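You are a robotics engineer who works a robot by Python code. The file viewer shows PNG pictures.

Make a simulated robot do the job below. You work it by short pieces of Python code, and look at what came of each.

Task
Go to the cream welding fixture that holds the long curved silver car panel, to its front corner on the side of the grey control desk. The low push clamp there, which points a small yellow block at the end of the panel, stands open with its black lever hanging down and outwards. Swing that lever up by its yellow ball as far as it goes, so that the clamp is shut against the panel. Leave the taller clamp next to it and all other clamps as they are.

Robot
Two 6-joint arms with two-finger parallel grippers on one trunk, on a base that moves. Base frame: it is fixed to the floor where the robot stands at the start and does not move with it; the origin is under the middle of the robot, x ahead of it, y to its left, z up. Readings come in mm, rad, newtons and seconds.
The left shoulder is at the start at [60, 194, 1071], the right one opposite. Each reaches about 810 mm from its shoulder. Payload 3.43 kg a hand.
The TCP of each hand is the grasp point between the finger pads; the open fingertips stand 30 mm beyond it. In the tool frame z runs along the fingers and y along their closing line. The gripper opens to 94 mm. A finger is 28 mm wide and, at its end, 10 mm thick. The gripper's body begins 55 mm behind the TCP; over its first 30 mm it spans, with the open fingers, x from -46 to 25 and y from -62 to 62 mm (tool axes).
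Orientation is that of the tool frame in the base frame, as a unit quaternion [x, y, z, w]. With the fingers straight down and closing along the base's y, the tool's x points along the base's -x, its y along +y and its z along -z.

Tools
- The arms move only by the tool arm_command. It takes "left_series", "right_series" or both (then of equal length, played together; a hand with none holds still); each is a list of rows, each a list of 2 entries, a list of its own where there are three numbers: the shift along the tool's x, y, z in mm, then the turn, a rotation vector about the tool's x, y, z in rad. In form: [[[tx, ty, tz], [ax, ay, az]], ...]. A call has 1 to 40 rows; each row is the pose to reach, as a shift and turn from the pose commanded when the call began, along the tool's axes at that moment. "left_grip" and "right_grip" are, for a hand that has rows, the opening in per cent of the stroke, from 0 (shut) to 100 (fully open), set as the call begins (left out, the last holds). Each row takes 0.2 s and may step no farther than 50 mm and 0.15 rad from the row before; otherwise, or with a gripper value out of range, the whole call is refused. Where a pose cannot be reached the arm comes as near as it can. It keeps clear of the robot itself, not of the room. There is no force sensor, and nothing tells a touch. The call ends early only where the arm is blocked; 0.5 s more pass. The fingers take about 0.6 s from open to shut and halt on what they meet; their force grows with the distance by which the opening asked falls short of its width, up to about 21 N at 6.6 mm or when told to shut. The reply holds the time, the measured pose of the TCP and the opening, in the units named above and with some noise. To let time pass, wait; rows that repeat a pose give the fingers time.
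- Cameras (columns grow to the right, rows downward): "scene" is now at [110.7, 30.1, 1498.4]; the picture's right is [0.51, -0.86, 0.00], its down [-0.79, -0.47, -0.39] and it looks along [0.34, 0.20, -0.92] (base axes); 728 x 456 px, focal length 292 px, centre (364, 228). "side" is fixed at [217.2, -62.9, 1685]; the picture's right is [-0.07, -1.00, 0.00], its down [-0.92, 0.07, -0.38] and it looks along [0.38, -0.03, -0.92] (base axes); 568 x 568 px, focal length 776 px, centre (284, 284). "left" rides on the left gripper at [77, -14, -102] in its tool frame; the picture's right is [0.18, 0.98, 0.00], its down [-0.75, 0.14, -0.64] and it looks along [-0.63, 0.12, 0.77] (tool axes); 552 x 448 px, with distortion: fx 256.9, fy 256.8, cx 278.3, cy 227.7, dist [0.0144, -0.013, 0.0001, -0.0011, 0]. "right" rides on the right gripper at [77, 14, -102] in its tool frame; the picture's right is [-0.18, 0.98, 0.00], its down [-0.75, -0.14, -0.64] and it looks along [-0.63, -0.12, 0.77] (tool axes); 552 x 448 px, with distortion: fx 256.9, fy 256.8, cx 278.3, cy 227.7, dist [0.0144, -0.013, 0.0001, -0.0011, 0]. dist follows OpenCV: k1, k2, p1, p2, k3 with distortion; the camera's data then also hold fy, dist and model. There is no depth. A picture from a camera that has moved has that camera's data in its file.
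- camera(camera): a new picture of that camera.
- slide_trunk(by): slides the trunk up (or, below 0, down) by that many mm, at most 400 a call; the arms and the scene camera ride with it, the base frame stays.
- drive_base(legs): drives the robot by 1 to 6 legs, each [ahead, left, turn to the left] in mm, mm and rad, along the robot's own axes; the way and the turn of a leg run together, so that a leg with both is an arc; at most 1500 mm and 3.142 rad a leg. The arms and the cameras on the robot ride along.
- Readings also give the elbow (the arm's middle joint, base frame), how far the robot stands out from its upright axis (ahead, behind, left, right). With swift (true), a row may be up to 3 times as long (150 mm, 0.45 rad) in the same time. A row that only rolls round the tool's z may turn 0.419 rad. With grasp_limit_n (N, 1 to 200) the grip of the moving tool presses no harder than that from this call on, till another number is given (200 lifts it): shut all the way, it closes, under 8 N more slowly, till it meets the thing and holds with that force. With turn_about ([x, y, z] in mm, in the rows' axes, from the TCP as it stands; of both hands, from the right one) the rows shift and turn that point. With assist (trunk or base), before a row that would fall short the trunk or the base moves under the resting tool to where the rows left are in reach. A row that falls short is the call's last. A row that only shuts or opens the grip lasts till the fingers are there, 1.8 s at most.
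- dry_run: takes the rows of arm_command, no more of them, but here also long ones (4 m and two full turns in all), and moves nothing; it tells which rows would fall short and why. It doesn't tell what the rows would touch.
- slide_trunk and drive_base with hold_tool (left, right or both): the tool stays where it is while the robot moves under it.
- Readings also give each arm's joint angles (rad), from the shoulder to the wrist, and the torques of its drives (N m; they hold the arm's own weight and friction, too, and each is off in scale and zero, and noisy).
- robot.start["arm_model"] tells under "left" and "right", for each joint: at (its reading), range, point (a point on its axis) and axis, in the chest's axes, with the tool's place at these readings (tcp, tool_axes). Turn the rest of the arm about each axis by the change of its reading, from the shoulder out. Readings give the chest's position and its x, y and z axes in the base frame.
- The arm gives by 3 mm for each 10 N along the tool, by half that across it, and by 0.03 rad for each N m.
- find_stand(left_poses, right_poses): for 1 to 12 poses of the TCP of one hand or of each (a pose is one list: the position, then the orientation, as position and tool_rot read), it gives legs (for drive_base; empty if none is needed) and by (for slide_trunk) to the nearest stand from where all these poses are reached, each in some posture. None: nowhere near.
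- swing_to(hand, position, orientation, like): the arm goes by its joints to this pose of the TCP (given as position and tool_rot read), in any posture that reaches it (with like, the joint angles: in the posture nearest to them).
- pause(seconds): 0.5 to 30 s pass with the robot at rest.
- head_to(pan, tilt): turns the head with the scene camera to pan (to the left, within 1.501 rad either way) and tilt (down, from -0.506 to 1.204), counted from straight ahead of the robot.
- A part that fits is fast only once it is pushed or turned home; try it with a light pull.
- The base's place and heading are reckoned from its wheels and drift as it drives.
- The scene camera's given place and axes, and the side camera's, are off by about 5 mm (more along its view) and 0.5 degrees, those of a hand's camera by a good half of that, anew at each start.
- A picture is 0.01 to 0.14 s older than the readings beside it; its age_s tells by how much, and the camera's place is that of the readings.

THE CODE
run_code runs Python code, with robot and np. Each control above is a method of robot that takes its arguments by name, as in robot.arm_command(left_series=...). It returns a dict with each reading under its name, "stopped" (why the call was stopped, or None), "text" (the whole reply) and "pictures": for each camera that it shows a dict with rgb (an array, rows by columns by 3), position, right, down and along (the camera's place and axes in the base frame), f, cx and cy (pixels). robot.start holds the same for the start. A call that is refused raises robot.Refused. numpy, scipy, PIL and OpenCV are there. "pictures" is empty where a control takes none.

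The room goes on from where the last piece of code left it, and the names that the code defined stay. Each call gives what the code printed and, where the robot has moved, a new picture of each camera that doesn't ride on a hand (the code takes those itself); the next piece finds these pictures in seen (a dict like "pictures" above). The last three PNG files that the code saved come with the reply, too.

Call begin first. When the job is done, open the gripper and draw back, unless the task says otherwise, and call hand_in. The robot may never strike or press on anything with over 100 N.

Request:
begin()

```text
The code runs in /workdir/runs/start0.
t: 0.0
left_position: [395.1, 138.5, 1176.9]
left_tool_rot: [0.0, 1.0, 0.0, 0.0]
left_opening: 94.2
left_joint angles: [-0.443, 0.176, 0.0, 1.641, -0.316, 1.484, 0.496]
left_joint torques: [-2.25, -8.25, -0.2, -6.07, -0.04, 0.02, 0.01]
left_elbow: [141.8, 264.8, 1370.8]
right_position: [509.1, -247.0, 1181.7]
right_tool_rot: [0.0, 1.0, 0.0, 0.0]
right_opening: 93.9
right_joint angles: [-0.129, 0.461, 0.0, 1.077, -0.347, 1.646, 0.11]
right_joint torques: [-3.82, -12.06, 1.08, -6.59, -0.04, -0.14, -0.04]
right_elbow: [231.3, -264.9, 1328.9]
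trunk travel left (down, up): [-500.0, 90.0]
robot x, y, heading: [-1.5, 1.4, -0.001]
stands out: [555.0, 307.0, 354.0, 356.0]
chest position: [-0.4, -1.3, 1070.8]
chest axes: [[1.0, 0.0, 0.0003], [0.0, 1.0, 0.0], [-0.0003, 0.0, 1.0]]
head pan, tilt: [0.532, 1.171]
at 0 s; pictures: scene, side
```

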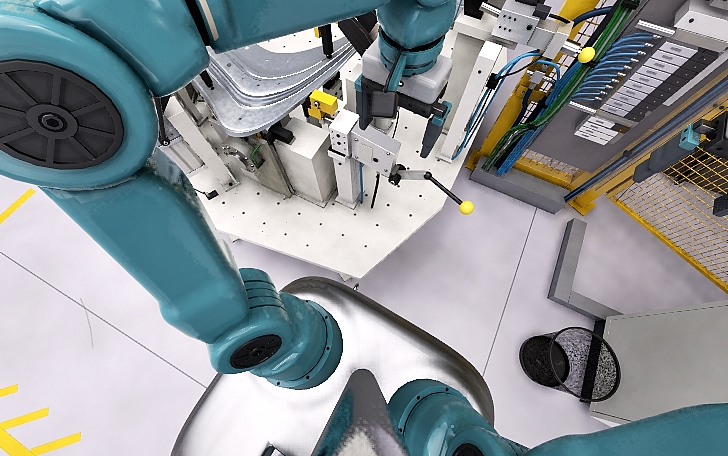

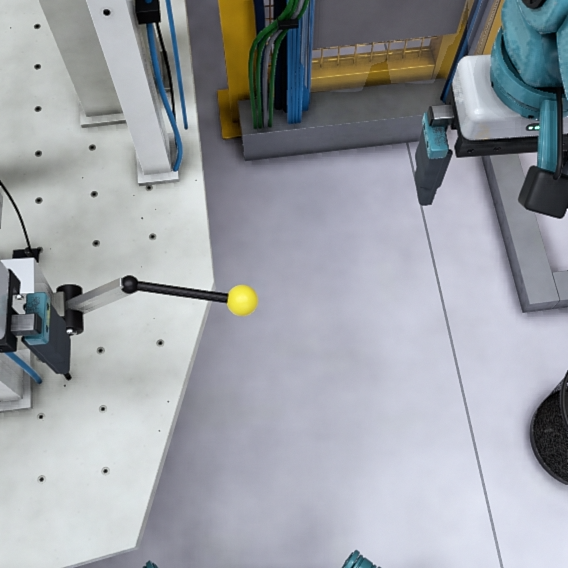

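```python
from PIL import Image
import json
print({k:(v if k!='pictures' else None) for k,v in robot.start.items() if k not in ('text',)})
for k,p in robot.start['pictures'].items():
    print(k,{a:b for a,b in p.items() if a!='rgb'})
def save(p,name,s=2):
    im=Image.fromarray(p['rgb']); im=im.resize((int(im.width*s),int(im.height*s)),Image.LANCZOS); im.save(name)
L0=robot.camera(camera='left'); R0=robot.camera(camera='right')
print(L0['text'])
print(L0.keys())
save(L0['pictures']['left'],'l.png'); save(R0['pictures']['right'],'r.png'); save(robot.start['pictures']['scene'],'s.png')
```

```text
{'stopped': None, 't': 0.0, 'left_position': [395.1, 138.5, 1176.9], 'left_tool_rot': [0.0, 1.0, 0.0, 0.0], 'left_opening': 94.2, 'left_joint angles': [-0.443, 0.176, 0.0, 1.641, -0.316, 1.484, 0.496], 'left_joint torques': [-2.25, -8.25, -0.2, -6.07, -0.04, 0.02, 0.01], 'left_elbow': [141.8, 264.8, 1370.8], 'right_position': [509.1, -247.0, 1181.7], 'right_tool_rot': [0.0, 1.0, 0.0, 0.0], 'right_opening': 93.9, 'right_joint angles': [-0.129, 0.461, 0.0, 1.077, -0.347, 1.646, 0.11], 'right_joint torques': [-3.82, -12.06, 1.08, -6.59, -0.04, -0.14, -0.04], 'right_elbow': [231.3, -264.9, 1328.9], 'trunk travel left (down, up)': [-500.0, 90.0], 'robot x, y, heading': [-1.5, 1.4, -0.001], 'stands out': [555.0, 307.0, 354.0, 356.0], 'chest position': [-0.4, -1.3, 1070.8], 'chest axes': [[1.0, 0.0, 0.0003], [0.0, 1.0, 0.0], [-0.0003, 0.0, 1.0]], 'head pan, tilt': [0.532, 1.171], 'pictures': None, 'arm_model': {'left': {'at': [-0.44384, 0.1761, 0.0, 1.64061, -0.31573, 1.48423, 0.49655], 'range': [[-2.25147, 2.25147], [-1.46608, 2.05949], [0.0, 0.0], [0.03491, 2.56563], [-2.86234, 2.86234], [-2.00713, 2.00713], [-3.00197, 3.00197]], 'point': [[60.3, 140.8, -146.8], [60.3, 194.4, 0.0],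 [75.5, 219.9, 90.8], [141.9, 263.4, 302.1], [228.5, 228.9, 327.5], [396.1, 138.0, 311.0], [396.1, 138.0, 241.0]], 'axis': [[0.0003, 0.3429, 0.9394], [0.4294, 0.8483, -0.3098], [0.0, 0.0, 0.0], [0.4294, 0.8483, -0.3098], [-0.8759, 0.4748, 0.0862], [0.4765, 0.8792, -0.0004], [0.0, 0.0005, 1.0]], 'slides': [False, False, False, False, False, False, False], 'tcp': [396.1, 137.9, 106.0], 'tool_axes': [[-1.0, 0.0002, 0.0], [0.0002, 1.0, -0.0005], [0.0, -0.0005, -1.0]]}, 'right': {'at': [-0.12846, 0.46007, 0.0, 1.07687, -0.34767, 1.64654, 0.10926], 'range': [[-2.25147, 2.25147], [-1.46608, 2.05949], [0.0, 0.0], [0.03491, 2.56563], [-2.86234, 2.86234], [-2.00713, 2.00713], [-3.00197, 3.00197]], 'point': [[60.3, -140.8, -146.8], [60.3, -194.4, 0.0], [102.4, -218.6, 82.3], [231.8, -266.1, 261.1], [319.9, -268.4, 300.7], [509.6, -247.6, 315.1], [509.5, -247.6, 245.1]], 'axis': [[-0.0003, 0.3429, -0.9394], [-0.128, 0.9316, 0.3401], [0.0, 0.0, 0.0], [-0.128, 0.9316, 0.3401], [0.9912, 0.1087, 0.0754], [-0.109, 0.994, 0.0004], [-0.0003, 0.0004, -1.0]], 'slides': [False, False, False, False, False, False, False], 'tcp': [509.5, -247.6, 110.1], 'tool_axes': [[-1.0, 0.0, 0.0003], [0.0, 1.0, 0.0004], [-0.0003, 0.0004, -1.0]]}}}
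scene {'position': array([ 110.7,   30.1, 1498.4]), 'right': array([ 5.082e-01, -8.612e-01,  1.000e-04]), 'down': array([-0.7933, -0.4682, -0.3892]), 'along': array([ 0.3353,  0.1977, -0.9212]), 'f': 291.6, 'cx': 364.0, 'cy': 228.0, 'age_s': 0.112}
right {'position': array([ 432.7, -232.4, 1282.9]), 'right': array([0.1828, 0.9831, 0.0012]), 'down': array([ 0.7532, -0.1408,  0.6425]), 'along': array([ 0.6319, -0.1166, -0.7662]), 'f': 256.9, 'cx': 278.3, 'cy': 227.7, 'fy': 256.8, 'dist': array([ 0.0144, -0.013 ,  0.0001, -0.0011,  0.    ]), 'model': 'radial', 'age_s': 0.103}
left {'position': array([ 317.4,  122.5, 1279.5]), 'right': array([-0.1844,  0.9828,  0.    ]), 'down': array([0.7542, 0.1416, 0.6412]), 'along': array([ 0.6302,  0.1182, -0.7674]), 'f': 256.9, 'cx': 278.3, 'cy': 227.7, 'fy': 256.8, 'dist': array([ 0.0144, -0.013 ,  0.0001, -0.0011,  0.    ]), 'model': 'radial', 'age_s': 0.12}
side {'position': array([ 217.2,  -62.9, 1685. ]), 'right': array([-0.075 , -0.9972,  0.    ]), 'down': array([-0.922 ,  0.0693, -0.3809]), 'along': array([ 0.3799, -0.0286, -0.9246]), 'f': 776.2, 'cx': 284.0, 'cy': 284.0, 'age_s': 0.121}
taken
dict_keys(['stopped', 'text', 'taken', 'pictures'])
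at 0 s; pictures: l.png, r.png, s.png
```

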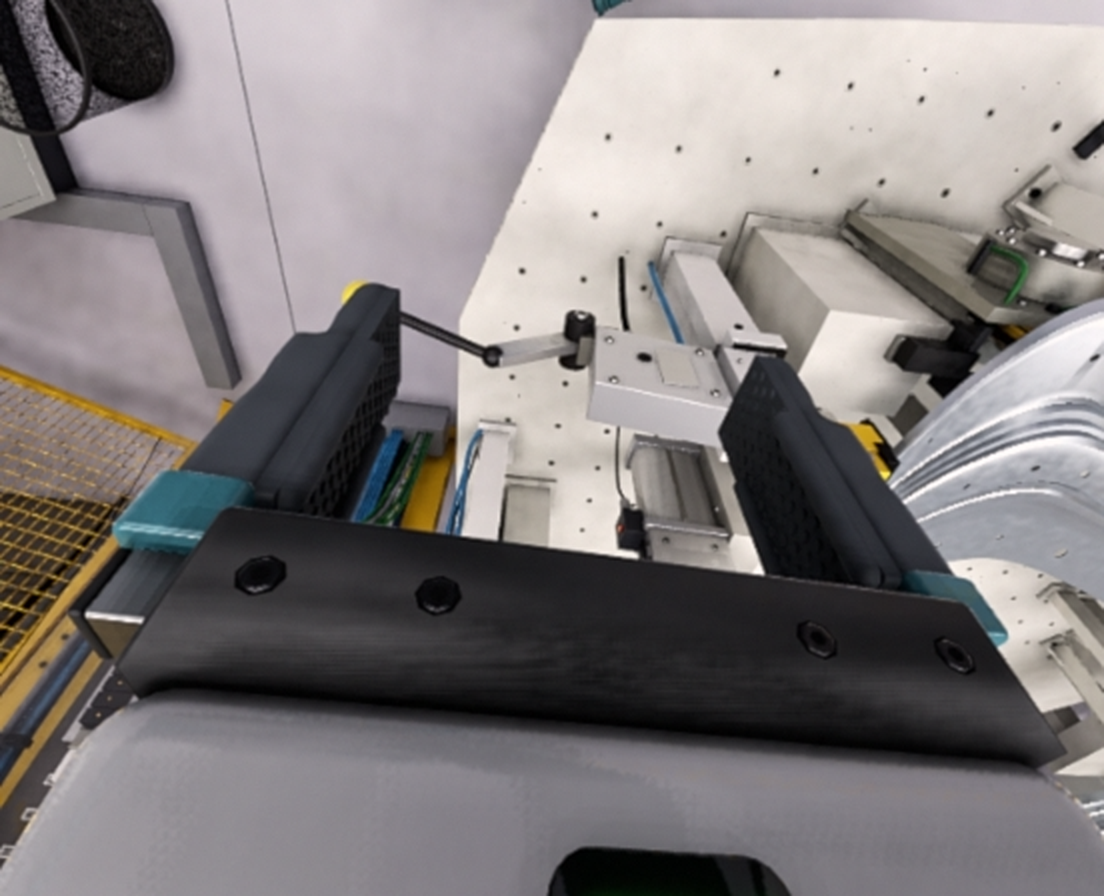

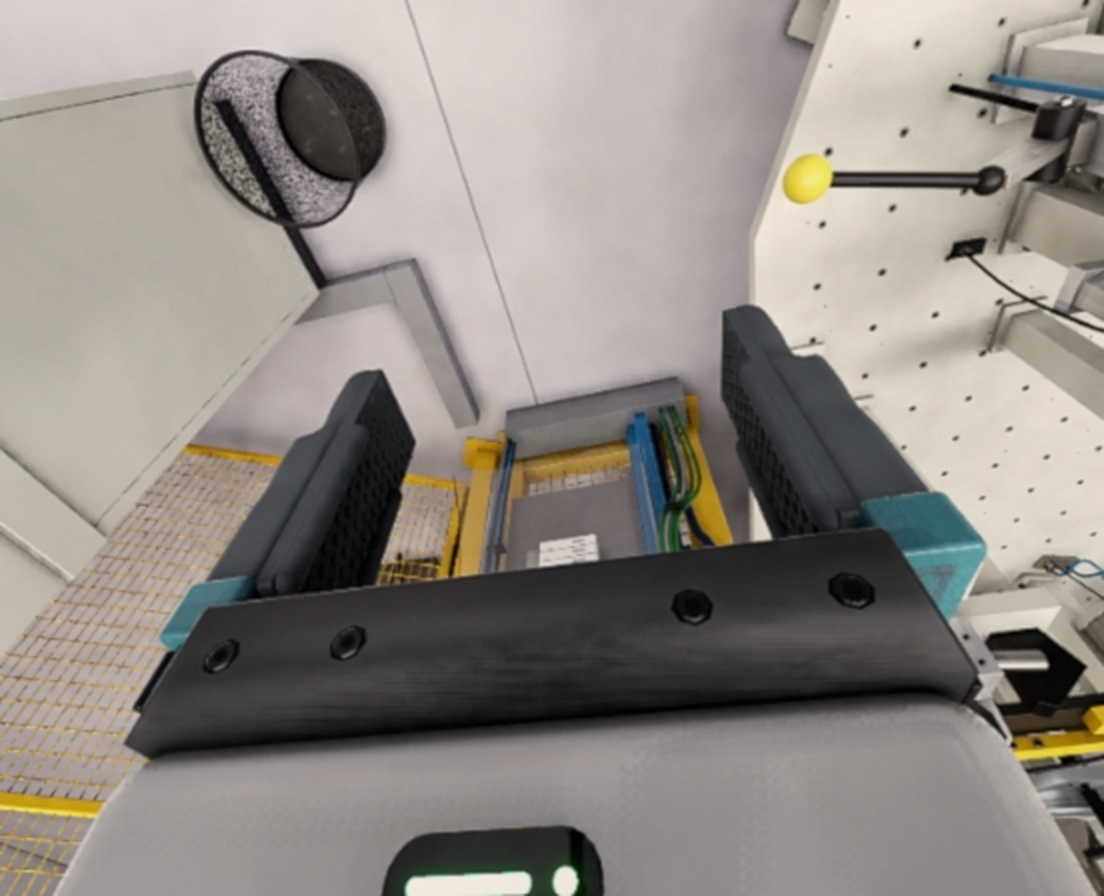

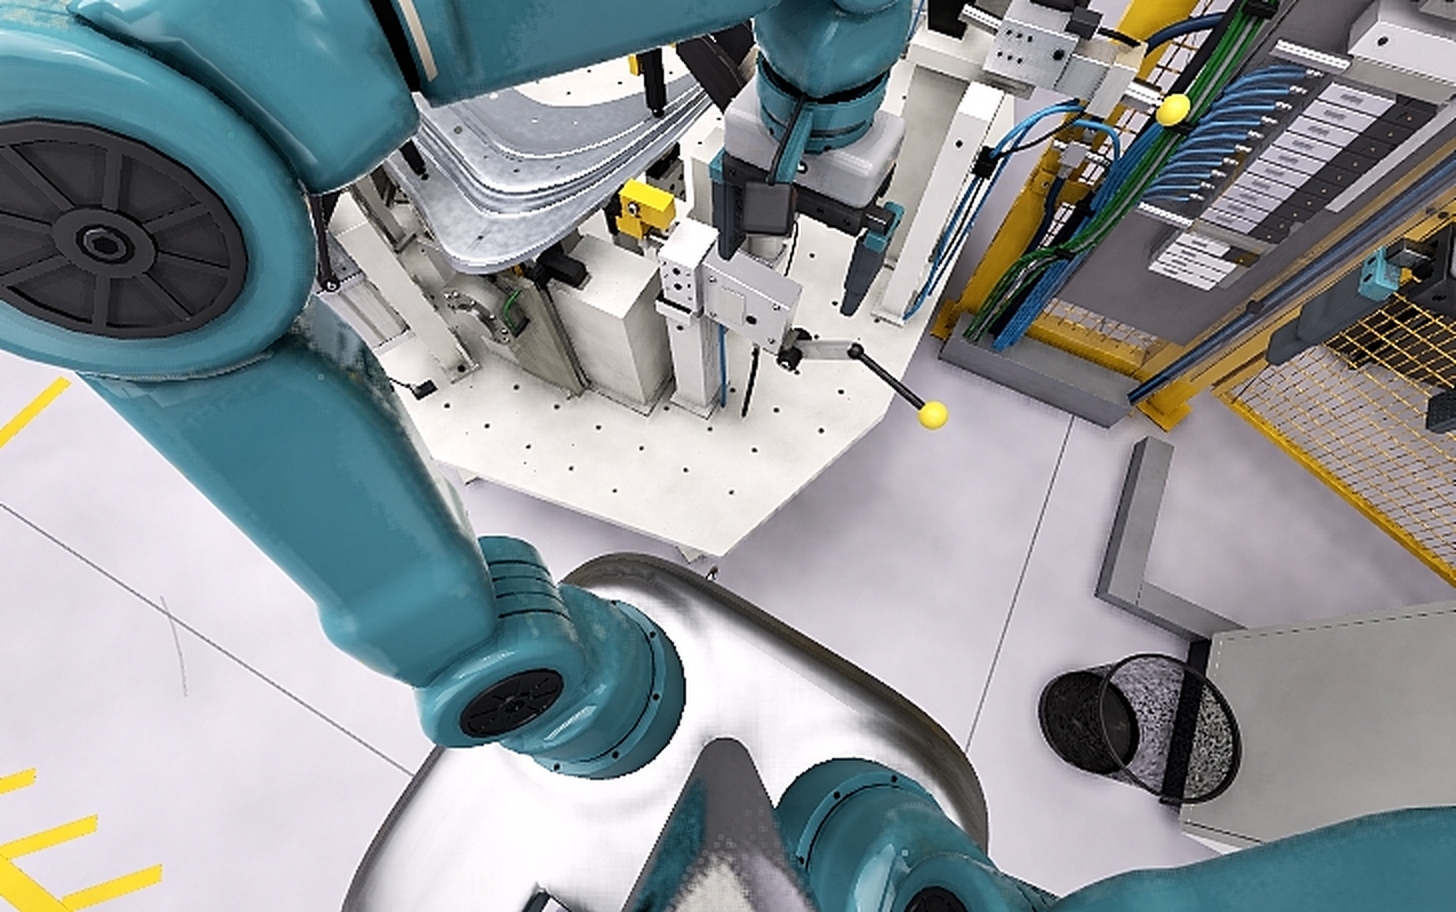

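```python
import cv2
def ray(p,u,v):
    if 'dist' in p:
        K=np.array([[p['f'],0,p['cx']],[0,p['fy'],p['cy']],[0,0,1]])
        x,y=cv2.undistortPoints(np.array([[[u,v]]],float),K,np.array(p['dist']))[0,0]
    else:
        x,y=(u-p['cx'])/p['f'],(v-p['cy'])/p['f']
    d=x*np.array(p['right'])+y*np.array(p['down'])+np.array(p['along'])
    return np.array(p['position'],float),d/np.linalg.norm(d)
def proj(p,X):
    d=np.array(X,float)-p['position']
    c=np.array([d@p['right'],d@p['down'],d@p['along']])
    if 'dist' in p:
        K=np.array([[p['f'],0,p['cx']],[0,p['fy'],p['cy']],[0,0,1]])
        return cv2.projectPoints(c[None],np.zeros(3),np.zeros(3),K,np.array(p['dist']))[0][0,0]
    return np.array([p['cx']+p['f']*c[0]/c[2],p['cy']+p['f']*c[1]/c[2]])
def tri(obs):
    A=np.zeros((3,3));b=np.zeros(3)
    rs=[ray(*o) for o in obs]
    for o,d in rs:
        M=np.eye(3)-np.outer(d,d);A+=M;b+=M@o
    X=np.linalg.solve(A,b)
    return X.round(1),[round(float(np.linalg.norm(np.cross(X-o,d))),1) for o,d in rs]
def crop(p,box,name,s=6):
    im=Image.fromarray(p['rgb']).crop(box); im=im.resize((int(im.width*s),int(im.height*s)),Image.BICUBIC); im.save(name)
def yel(p,u,v,r=25):
    a=p['rgb'].astype(int)
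    hsv=cv2.cvtColor(p['rgb'],cv2.COLOR_RGB2HSV)
    m=((hsv[...,0]>21)&(hsv[...,0]<36)&(hsv[...,1]>70)&(hsv[...,2]>110)).astype(np.uint8)
    n,lab,st,c=cv2.connectedComponentsWithStats(m)
    best=min([i for i in range(1,n) if st[i,4]>20],key=lambda i:np.hypot(c[i,0]-u,c[i,1]-v))
    cs,_=cv2.findContours((lab==best).astype(np.uint8),cv2.RETR_EXTERNAL,cv2.CHAIN_APPROX_NONE)
    h=cv2.convexHull(cs[0]); M=cv2.moments(h)
    return M['m10']/M['m00'],M['m01']/M['m00'],np.sqrt(M['m00']/np.pi)+0.5,st[best]
S=robot.start['pictures']['scene'];D=robot.start['pictures']['side'];L=L0['pictures']['left'];R=R0['pictures']['right']
ys=[yel(S,466,207),yel(D,242,300),yel(R,404,89)];print(ys)
B=tri([(S,*ys[0][:2]),(D,*ys[1][:2]),(R,*ys[2][:2])]);print('ball',B)
print('diam',2*ys[1][2]/D['f']*np.linalg.norm(B[0]-D['position']))
print('bend',tri([(S,428,175.5),(D,129,284.5),(R,495.5,90),(L,246,177.5)]))
print('piv',tri([(S,396,175),(D,70,309),(L,289,170),(R,527,70)]))
crop(S,(290,70,490,230),'s.png');crop(D,(0,220,280,420),'d.png',4);crop(L,(160,110,470,290),'l.png',4)
```

```text
[(466.0238870792616, 207.3159609120521, np.float64(7.490033442639017), array([459, 201,  15,  14, 171], dtype=int32)), (241.79149888143175, 299.92237136465326, np.float64(15.899378727952763), array([226, 285,  32,  31, 772], dtype=int32)), (403.44053774560496, 89.00654946570148, np.float64(12.905757936130417), array([391,  77,  26,  25, 510], dtype=int32))]
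ball (array([577.8, -31.1, 766.4]), [3.6, 5.2, 2.1])
diam 40.44918417529523
bend (array([592.5, 104.4, 804.1]), [1.7, 4.7, 5.8, 4.8])
piv (array([589.2, 195.4, 741.4]), [3.0, 8.0, 4.5, 5.3])
at 0 s; pictures: s.png, d.png, l.png
```

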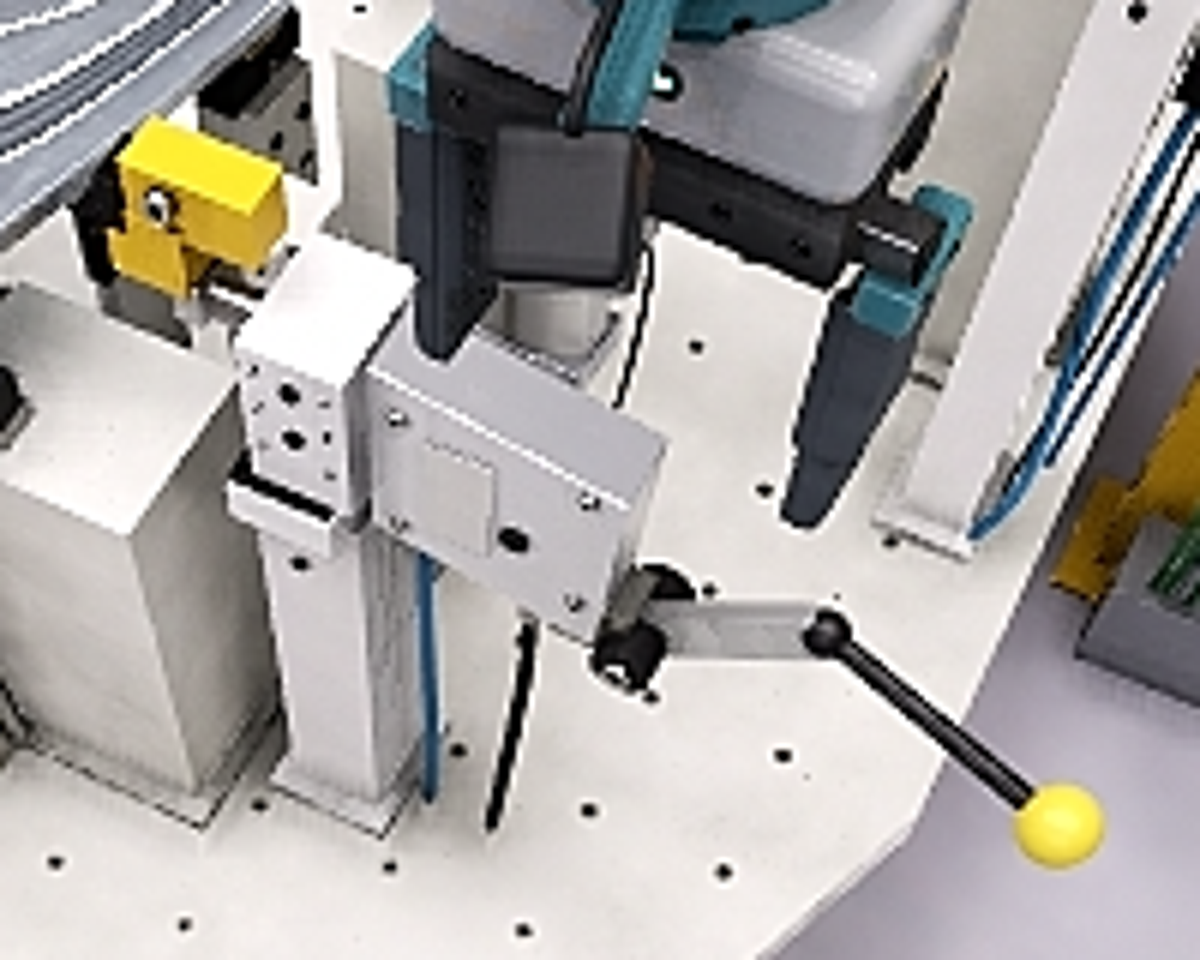

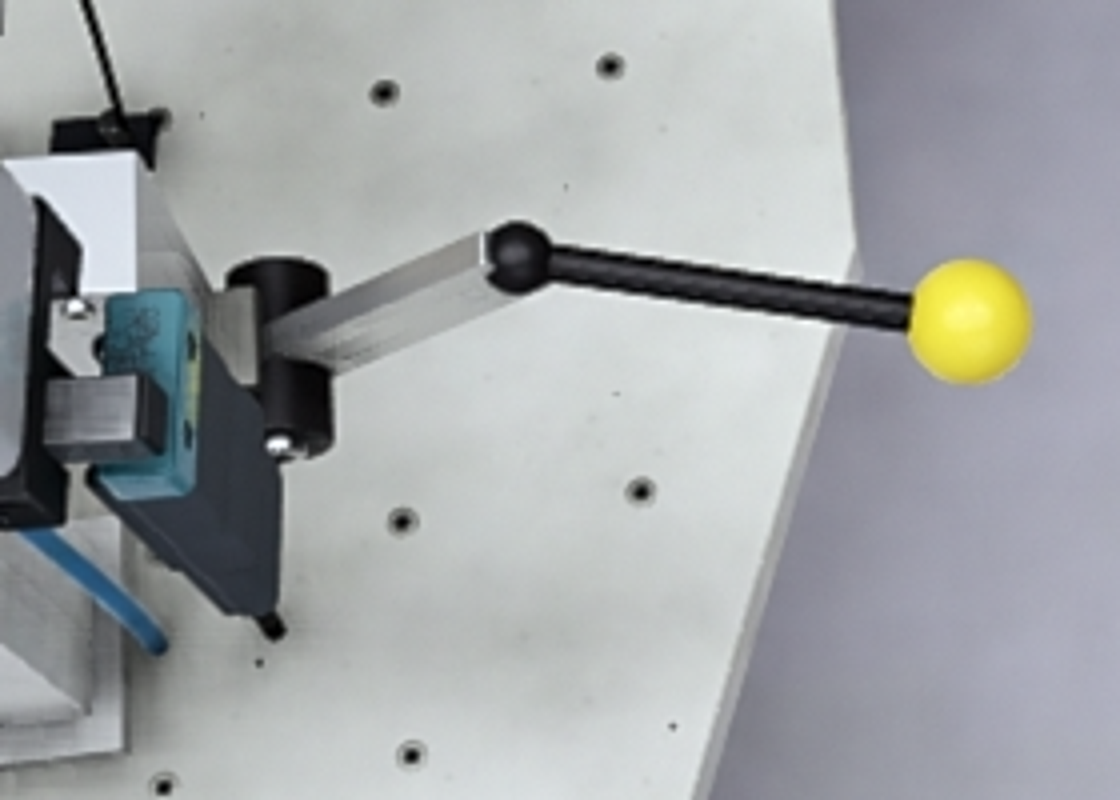

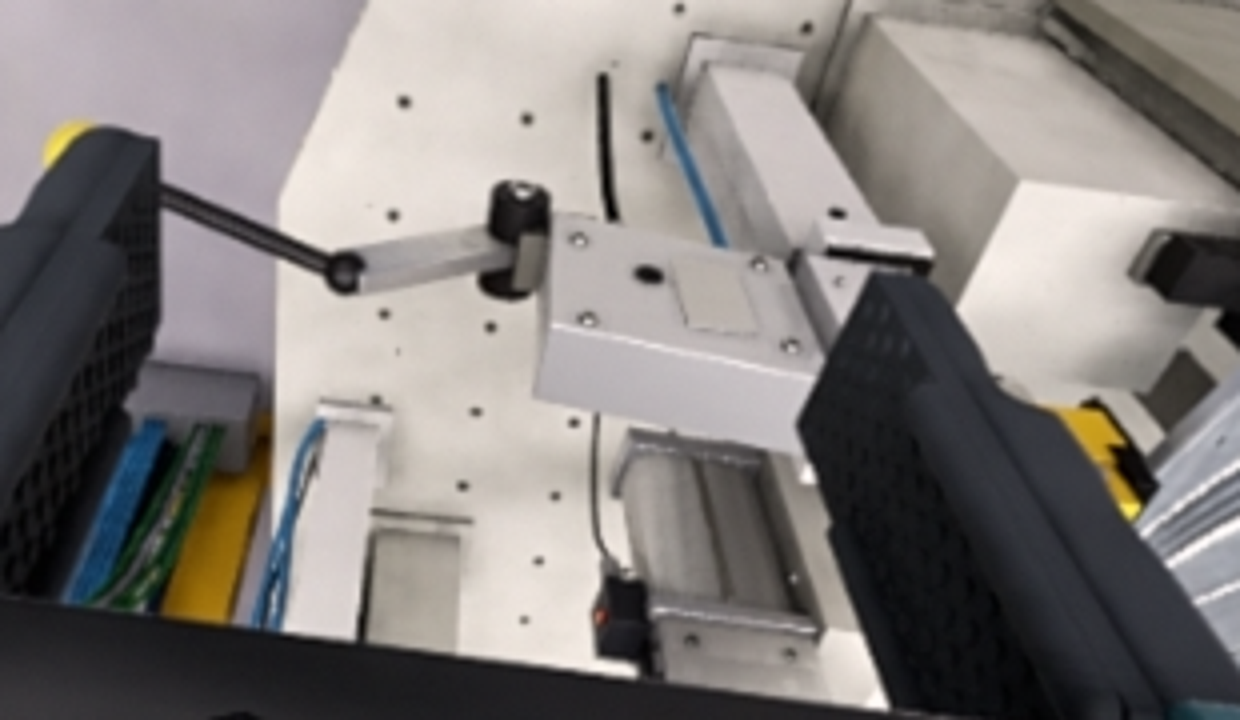

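```python
r=robot.head_to(pan=0.0,tilt=0.75); print(r['text'])
S1=robot.camera(camera='scene')['pictures']['scene']; save(S1,'s1.png')
r=robot.head_to(pan=-0.9,tilt=0.6)
S2=robot.camera(camera='scene')['pictures']['scene']; save(S2,'s2.png',1.5)
r=robot.head_to(pan=0.1,tilt=1.0)
S3=robot.camera(camera='scene')['pictures']['scene']; save(S3,'s3.png')
```

```text
t: 1.4
left_position: [395.4, 138.5, 1176.9]
left_tool_rot: [0.0, 1.0, 0.0, 0.0]
left_opening: 94.2
left_joint angles: [-0.443, 0.176, 0.0, 1.641, -0.316, 1.485, 0.496]
left_joint torques: [-2.27, -8.32, -0.2, -6.17, -0.03, 0.03, 0.01]
left_elbow: [140.9, 262.6, 1371.6]
right_position: [509.3, -247.1, 1181.7]
right_tool_rot: [0.0, 1.0, 0.0, 0.0]
right_opening: 93.9
right_joint angles: [-0.129, 0.459, 0.0, 1.077, -0.347, 1.646, 0.11]
right_joint torques: [-3.83, -12.18, 1.14, -6.63, 0.0, -0.11, -0.05]
right_elbow: [231.3, -264.9, 1328.9]
trunk travel left (down, up): [-500.0, 90.0]
robot x, y, heading: [-1.5, 1.4, -0.001]
stands out: [555.0, 307.0, 354.0, 356.0]
chest position: [-0.1, -1.3, 1070.8]
chest axes: [[1.0, 0.0, 0.0], [0.0, 1.0, 0.0], [0.0, 0.0, 1.0]]
head pan, tilt: [0.0, 0.75]
at 5 s; pictures: scene, side, s1.png, s2.png, s3.png
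```

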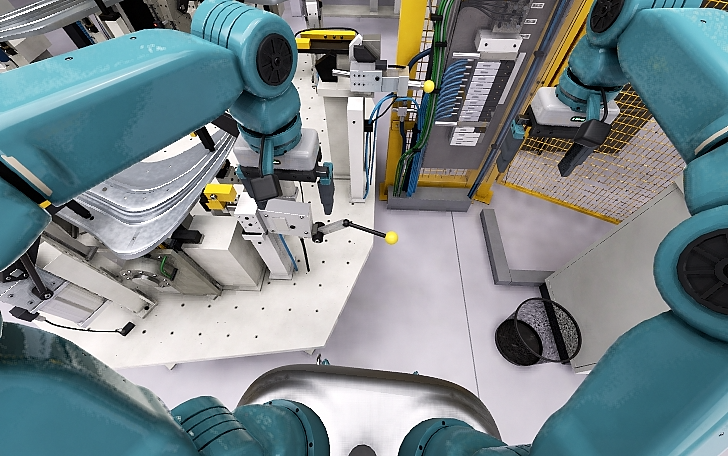

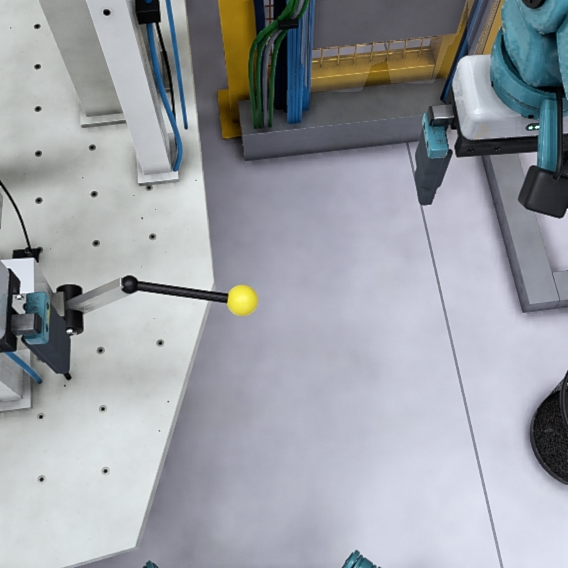

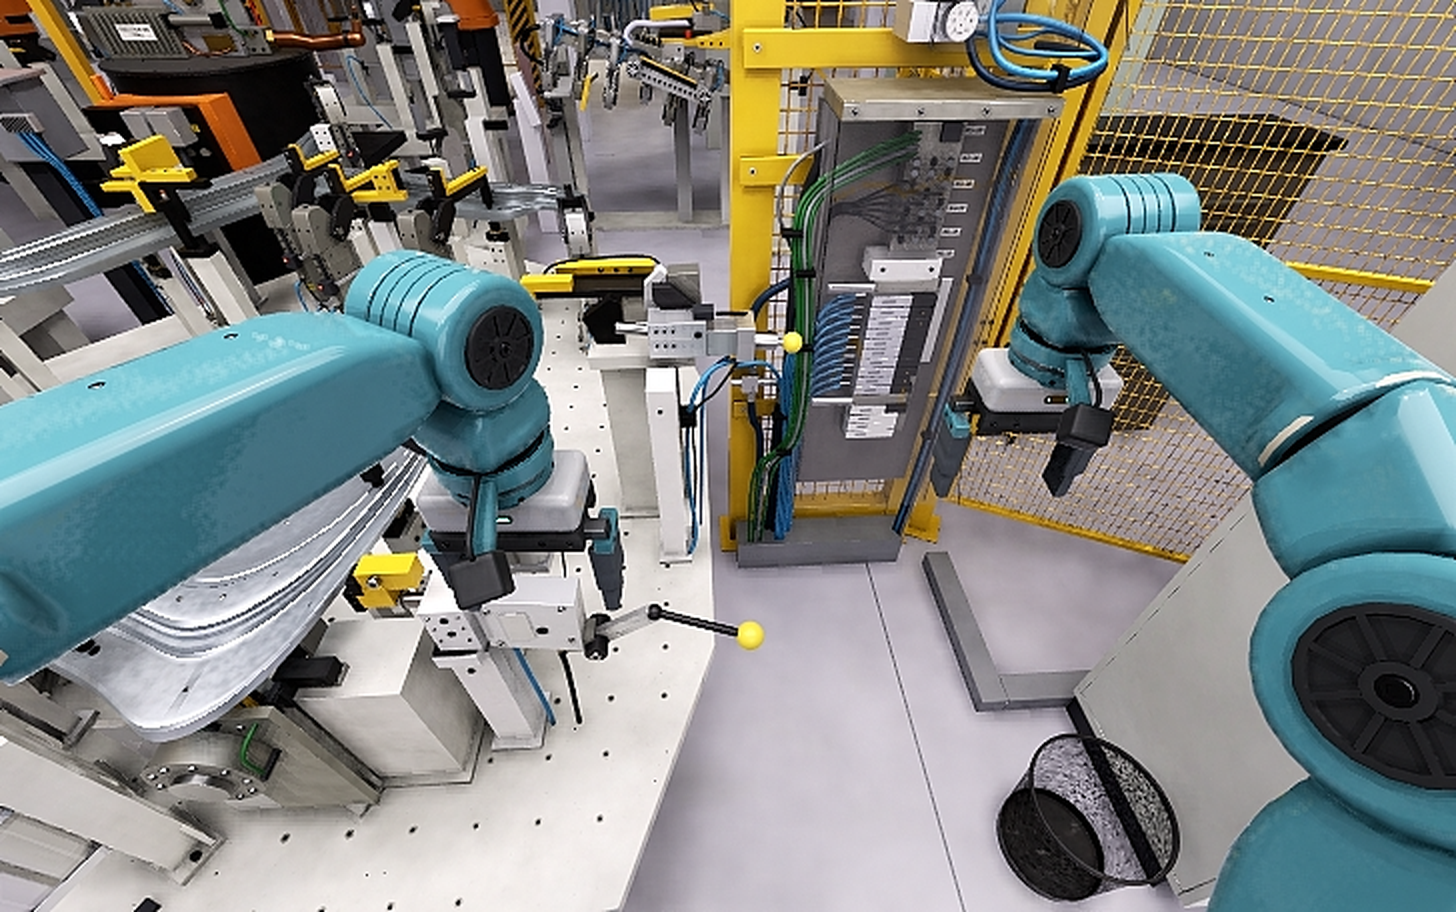

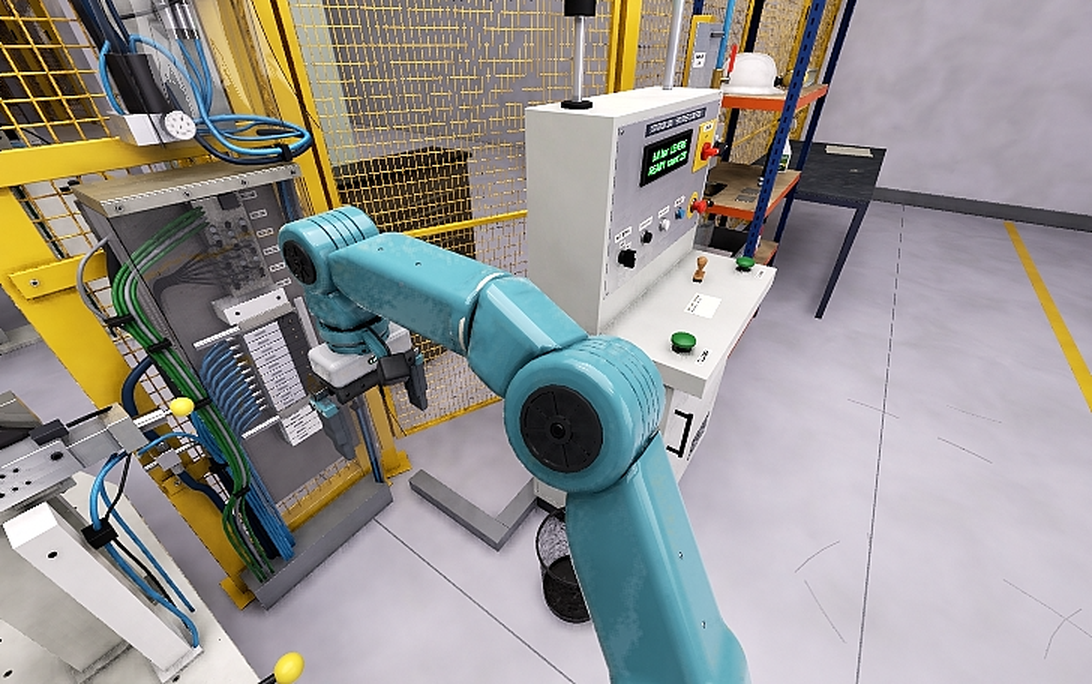

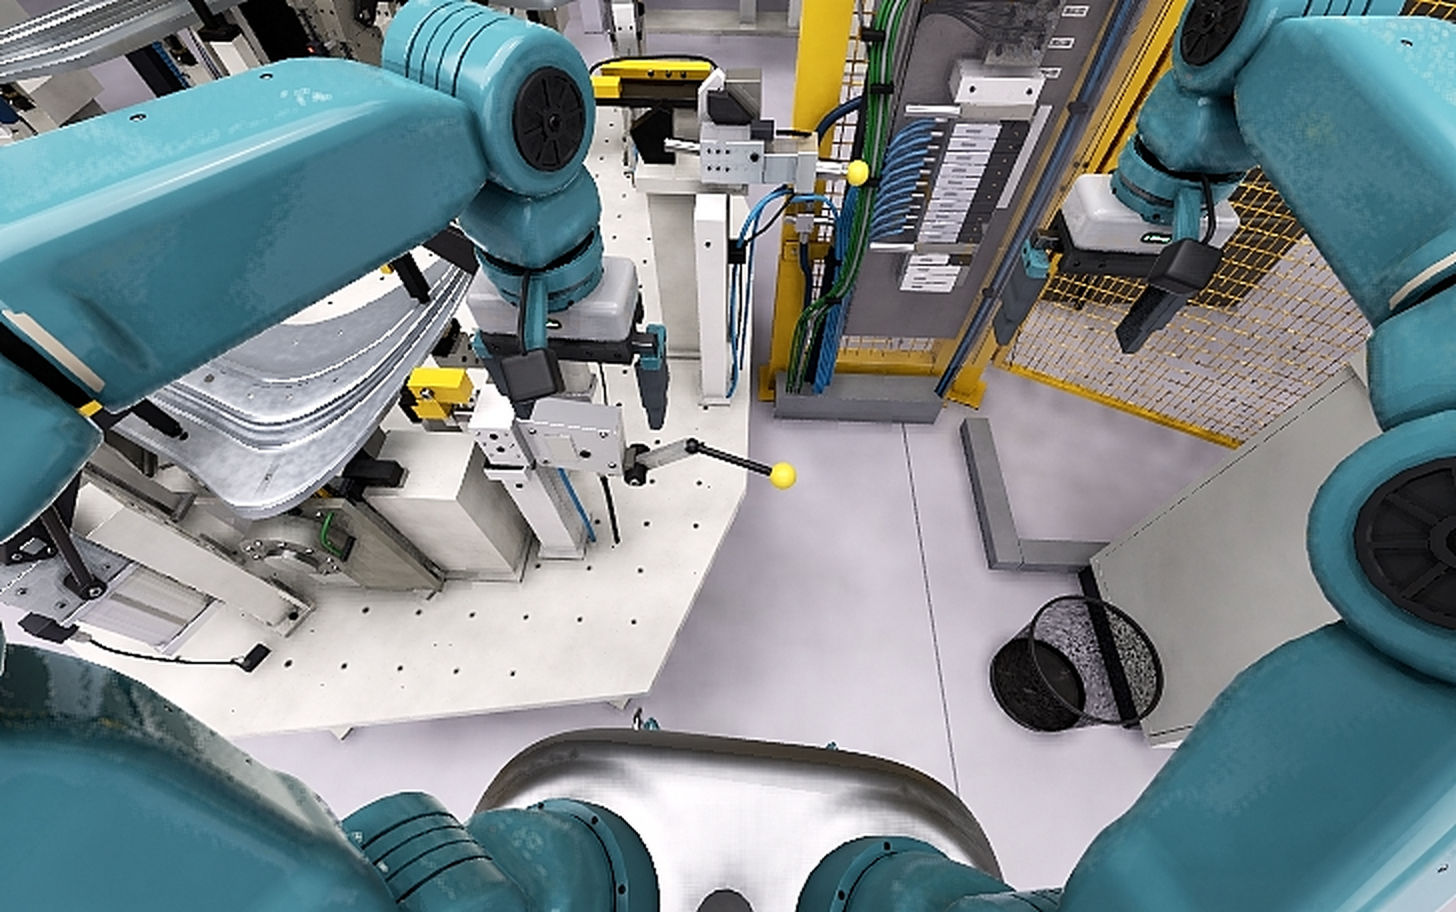

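```python
from scipy.spatial.transform import Rotation as Rot
def onz(p,u,v,z):
    o,d=ray(p,u,v); return o+d*(z-o[2])/d[2]
print('hole',tri([(D,160,343),(S,290+783/6,70+755/6),(L,160+404/4,110+102/4)]))
for uv in [(153,236.5),(96,243),(160,343),(100.5,350),(103,408),(105,470),(41,479),(41,416),(92,147),(38,153),(37,27)]:
    print(uv,onz(D,*uv,350).round(1))
print('housing top near-right corner',tri([(S,290+632/6,70+510/6),(L,160+552/4,110+326/4),(S3,622/2,435/2)]))
print('housing top far-right corner',tri([(S,290+668/6,70+437/6),(L,160+535/4,110+397/4),(D,136/4,220+152/4)]))
print('hub screw',tri([(S,290+618/6,70+673/6),(L,160+521/4,110+189/4),(D,279/4,220+444/4),(R,1068/2,103/2)]))
print('tall ball',yel(S,587,55),yel(S1,396,171))
AM=robot.start['arm_model']
def fk(h,q,chest=np.array([0,-1.3,1070.8])):
    m=AM[h];Rm=np.eye(3);t=np.zeros(3);pts=[]
    for i in range(7):
        ax=np.array(m['axis'][i]);pt=np.array(m['point'][i])
        pts.append(Rm@pt+t+chest)
        if np.linalg.norm(ax)<.5: continue
        Ri=Rot.from_rotvec(ax/np.linalg.norm(ax)*(q[i]-m['at'][i])).as_matrix()
        t=t+Rm@(pt-Ri@pt);Rm=Rm@Ri
    return Rm@np.array(m['tcp'])+t+chest, Rm@np.array(m['tool_axes']).T, np.array(pts)
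from scipy.optimize import least_squares
def ik(h,P,Rt,q0,chest=np.array([0,-1.3,1070.8])):
    idx=[0,1,3,4,5,6];rg=np.array(AM[h]['range'])[idx]
    def full(x):
        q=np.zeros(7);q[idx]=x;return q
    def f(x):
        p,Rm,_=fk(h,full(x),chest);return np.r_[(p-P),200*Rot.from_matrix(Rm@Rt.T).as_rotvec()]
    s=least_squares(f,np.clip(np.array(q0)[idx],rg[:,0]+1e-3,rg[:,1]-1e-3),bounds=(rg[:,0],rg[:,1]))
    return full(s.x),np.linalg.norm(s.fun)
a=np.array([np.cos(-0.07),np.sin(-0.07),0]);e=np.cross(a,[0,0,1.]);up=np.array([0,0,1.])
Pv=np.array([592,195,741.])
def pose(th,r=228,back=0):
    rad=e*np.cos(th)+up*np.sin(th)
    x=-rad;z=a;y=np.cross(z,x)
    return Pv+r*rad-a*back,np.array([x,y,z]).T
q=[-0.5,0.8,0,1.6,0,-1,0]
for back,d in [(100,6),(0,6),(0,30),(0,60),(0,90),(0,120),(0,140)]:
    P,Rt=pose(np.radians(d),back=back);q,er=ik('left',P,Rt,q);print(d,P.round(),q.round(2),round(er,2),fk('left',q)[2][3].round())
```

```text
hole (array([535.7,  98.3, 744.9]), [26.9, 19.2, 30.5])
(153, 236.5) [882.2 137.7 350. ]
(96, 243) [876.6 246.  350. ]
(160, 343) [667.7 127.5 350. ]
(100.5, 350) [662.5 234.3 350. ]
(103, 408) [556.  228.4 350. ]
(105, 470) [448.8 223.5 350. ]
(41, 479) [441.9 330.9 350. ]
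(41, 416) [549.9 335.7 350. ]
(92, 147) [1091.   257.6  350. ]
(38, 153) [1085.1  365.   350. ]
(37, 27) [1402.7  381.5  350. ]
housing top near-right corner (array([603.1, 215.5, 805. ]), [2.8, 4.6, 4.8])
housing top far-right corner (array([620.2, 209.6, 844. ]), [2.8, 2.4, 4.6])
hub screw (array([557.1, 191.2, 748.1]), [1.3, 5.9, 6.0, 6.3])
tall ball (586.1158645276291, 54.424242424242415, np.float64(8.215176518808164), array([578,  47,  17,  16, 203], dtype=int32)) (395.5462962962963, 170.54629629629628, np.float64(5.287307364817192), array([391, 166,  10,  10,  84], dtype=int32))
6 [476. -24. 765.] [-0.38  1.73  0.    1.82  0.34 -1.94 -1.68] 0.0 [ 347.   55. 1031.]
6 [576. -31. 765.] [-0.29  1.7   0.    1.52  0.22 -1.62 -1.8 ] 0.0 [ 359.   84. 1030.]
30 [578.  -2. 855.] [-0.3   1.4   0.    1.84  0.23 -1.64 -1.37] 0.0 [ 366.  112. 1121.]
60 [584.  81. 938.] [-0.14  1.06  0.    2.11  0.08 -1.57 -0.87] 0.0 [ 352.  196. 1202.]
90 [592. 195. 969.] [ 0.15  0.85  0.    2.17 -0.22 -1.43 -0.32] 0.0 [ 319.  294. 1231.]
120 [600. 309. 938.] [ 0.46  0.86  0.    2.01 -0.55 -1.31  0.32] 0.0 [ 297.  366. 1201.]
140 [604. 369. 888.] [ 0.62  0.99  0.    1.79 -0.72 -1.27  0.76] 0.0 [ 293.  398. 1150.]
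at 5 s; pictures: none, as the robot has not moved
```

```python
cmd={h:(np.array(robot.start[h+'_position'],float),Rot.from_quat(robot.start[h+'_tool_rot']).as_matrix()) for h in('left','right')}
last=r
def rows_for(h,poses):
    P0,R0_=cmd[h]
    return [[(R0_.T@(P-P0)).tolist(),Rot.from_matrix(R0_.T@Rm).as_rotvec().tolist()] for P,Rm in poses]
def interp(P0,Ra,P1,Rb,step=25,astep=0.08):
    rv=Rot.from_matrix(Ra.T@Rb).as_rotvec()
    n=int(max(1,np.ceil(np.linalg.norm(P1-P0)/step),np.ceil(np.linalg.norm(rv)/astep)))
    return [(P0+(P1-P0)*k/n,Ra@Rot.from_rotvec(rv*k/n).as_matrix()) for k in range(1,n+1)]
def meas(r,h): return np.array(r[h+'_position'],float),Rot.from_quat(r[h+'_tool_rot']).as_matrix()
def play(h,poses,**kw):
    global last
    r=robot.arm_command(**{h+'_series':rows_for(h,poses)},**kw); last=r
    P,Rm=meas(r,h)
    if r['stopped']: cmd[h]=(P,Rm); print('STOPPED',r['text'])
    else: cmd[h]=(np.array(poses[-1][0],float),poses[-1][1])
    print(h,'pos',P,'err',(P-poses[-1][0]).round(1),'rot',Rot.from_matrix(Rm@poses[-1][1].T).as_rotvec().round(3),'open',r[h+'_opening'],'q',r[h+'_joint angles'],'tq',r[h+'_joint torques'])
    return r
def moveto(h,P,Rm,step=25,astep=0.08,**kw):
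    return play(h,interp(*cmd[h],np.array(P,float),Rm,step,astep),**kw)
def cam(c): return robot.camera(camera=c)['pictures'][c]
Rdown=Rot.from_quat([0,1,0,0]).as_matrix()
def Rt(pitch,yaw=0): return Rot.from_euler('z',yaw).as_matrix()@Rot.from_euler('y',-pitch).as_matrix()@Rdown
moveto('left',[440,230,1000],Rt(0.45)); La=cam('left'); save(La,'la.png')
moveto('left',[450,150,910],Rt(0.7)); Lb=cam('left'); save(Lb,'lb.png')
moveto('left',[450,20,880],Rt(0.75)); Lc=cam('left'); save(Lc,'lc.png')
```

```text
left pos [441.  230.7 999.9] err [ 1.   0.7 -0.1] rot [ 0.     0.004 -0.002] open 94.2 q [-0.016, 0.15, 0.0, 2.281, -0.941, 0.398, 0.757] tq [-2.13, -10.1, -0.18, -5.09, -0.25, -0.32, 0.02]
left pos [449.3 147.9 911.6] err [-0.7 -2.1  1.6] rot [0.005 0.002 0.004] open 94.2 q [-0.168, 0.534, 0.0, 2.482, -2.498, 0.667, 2.512] tq [-2.48, -12.19, -0.17, -2.58, -0.44, 0.4, 0.01]
left pos [451.2  17.8 881.2] err [ 1.2 -2.2  1.2] rot [0.002 0.003 0.007] open 94.2 q [-0.548, 0.853, 0.0, 2.3, -2.243, 0.822, 2.66] tq [-2.68, -14.18, -0.19, -2.73, -0.42, 0.49, 0.04]
at 10 s; pictures: scene, side, la.png, lb.png, lc.png
```

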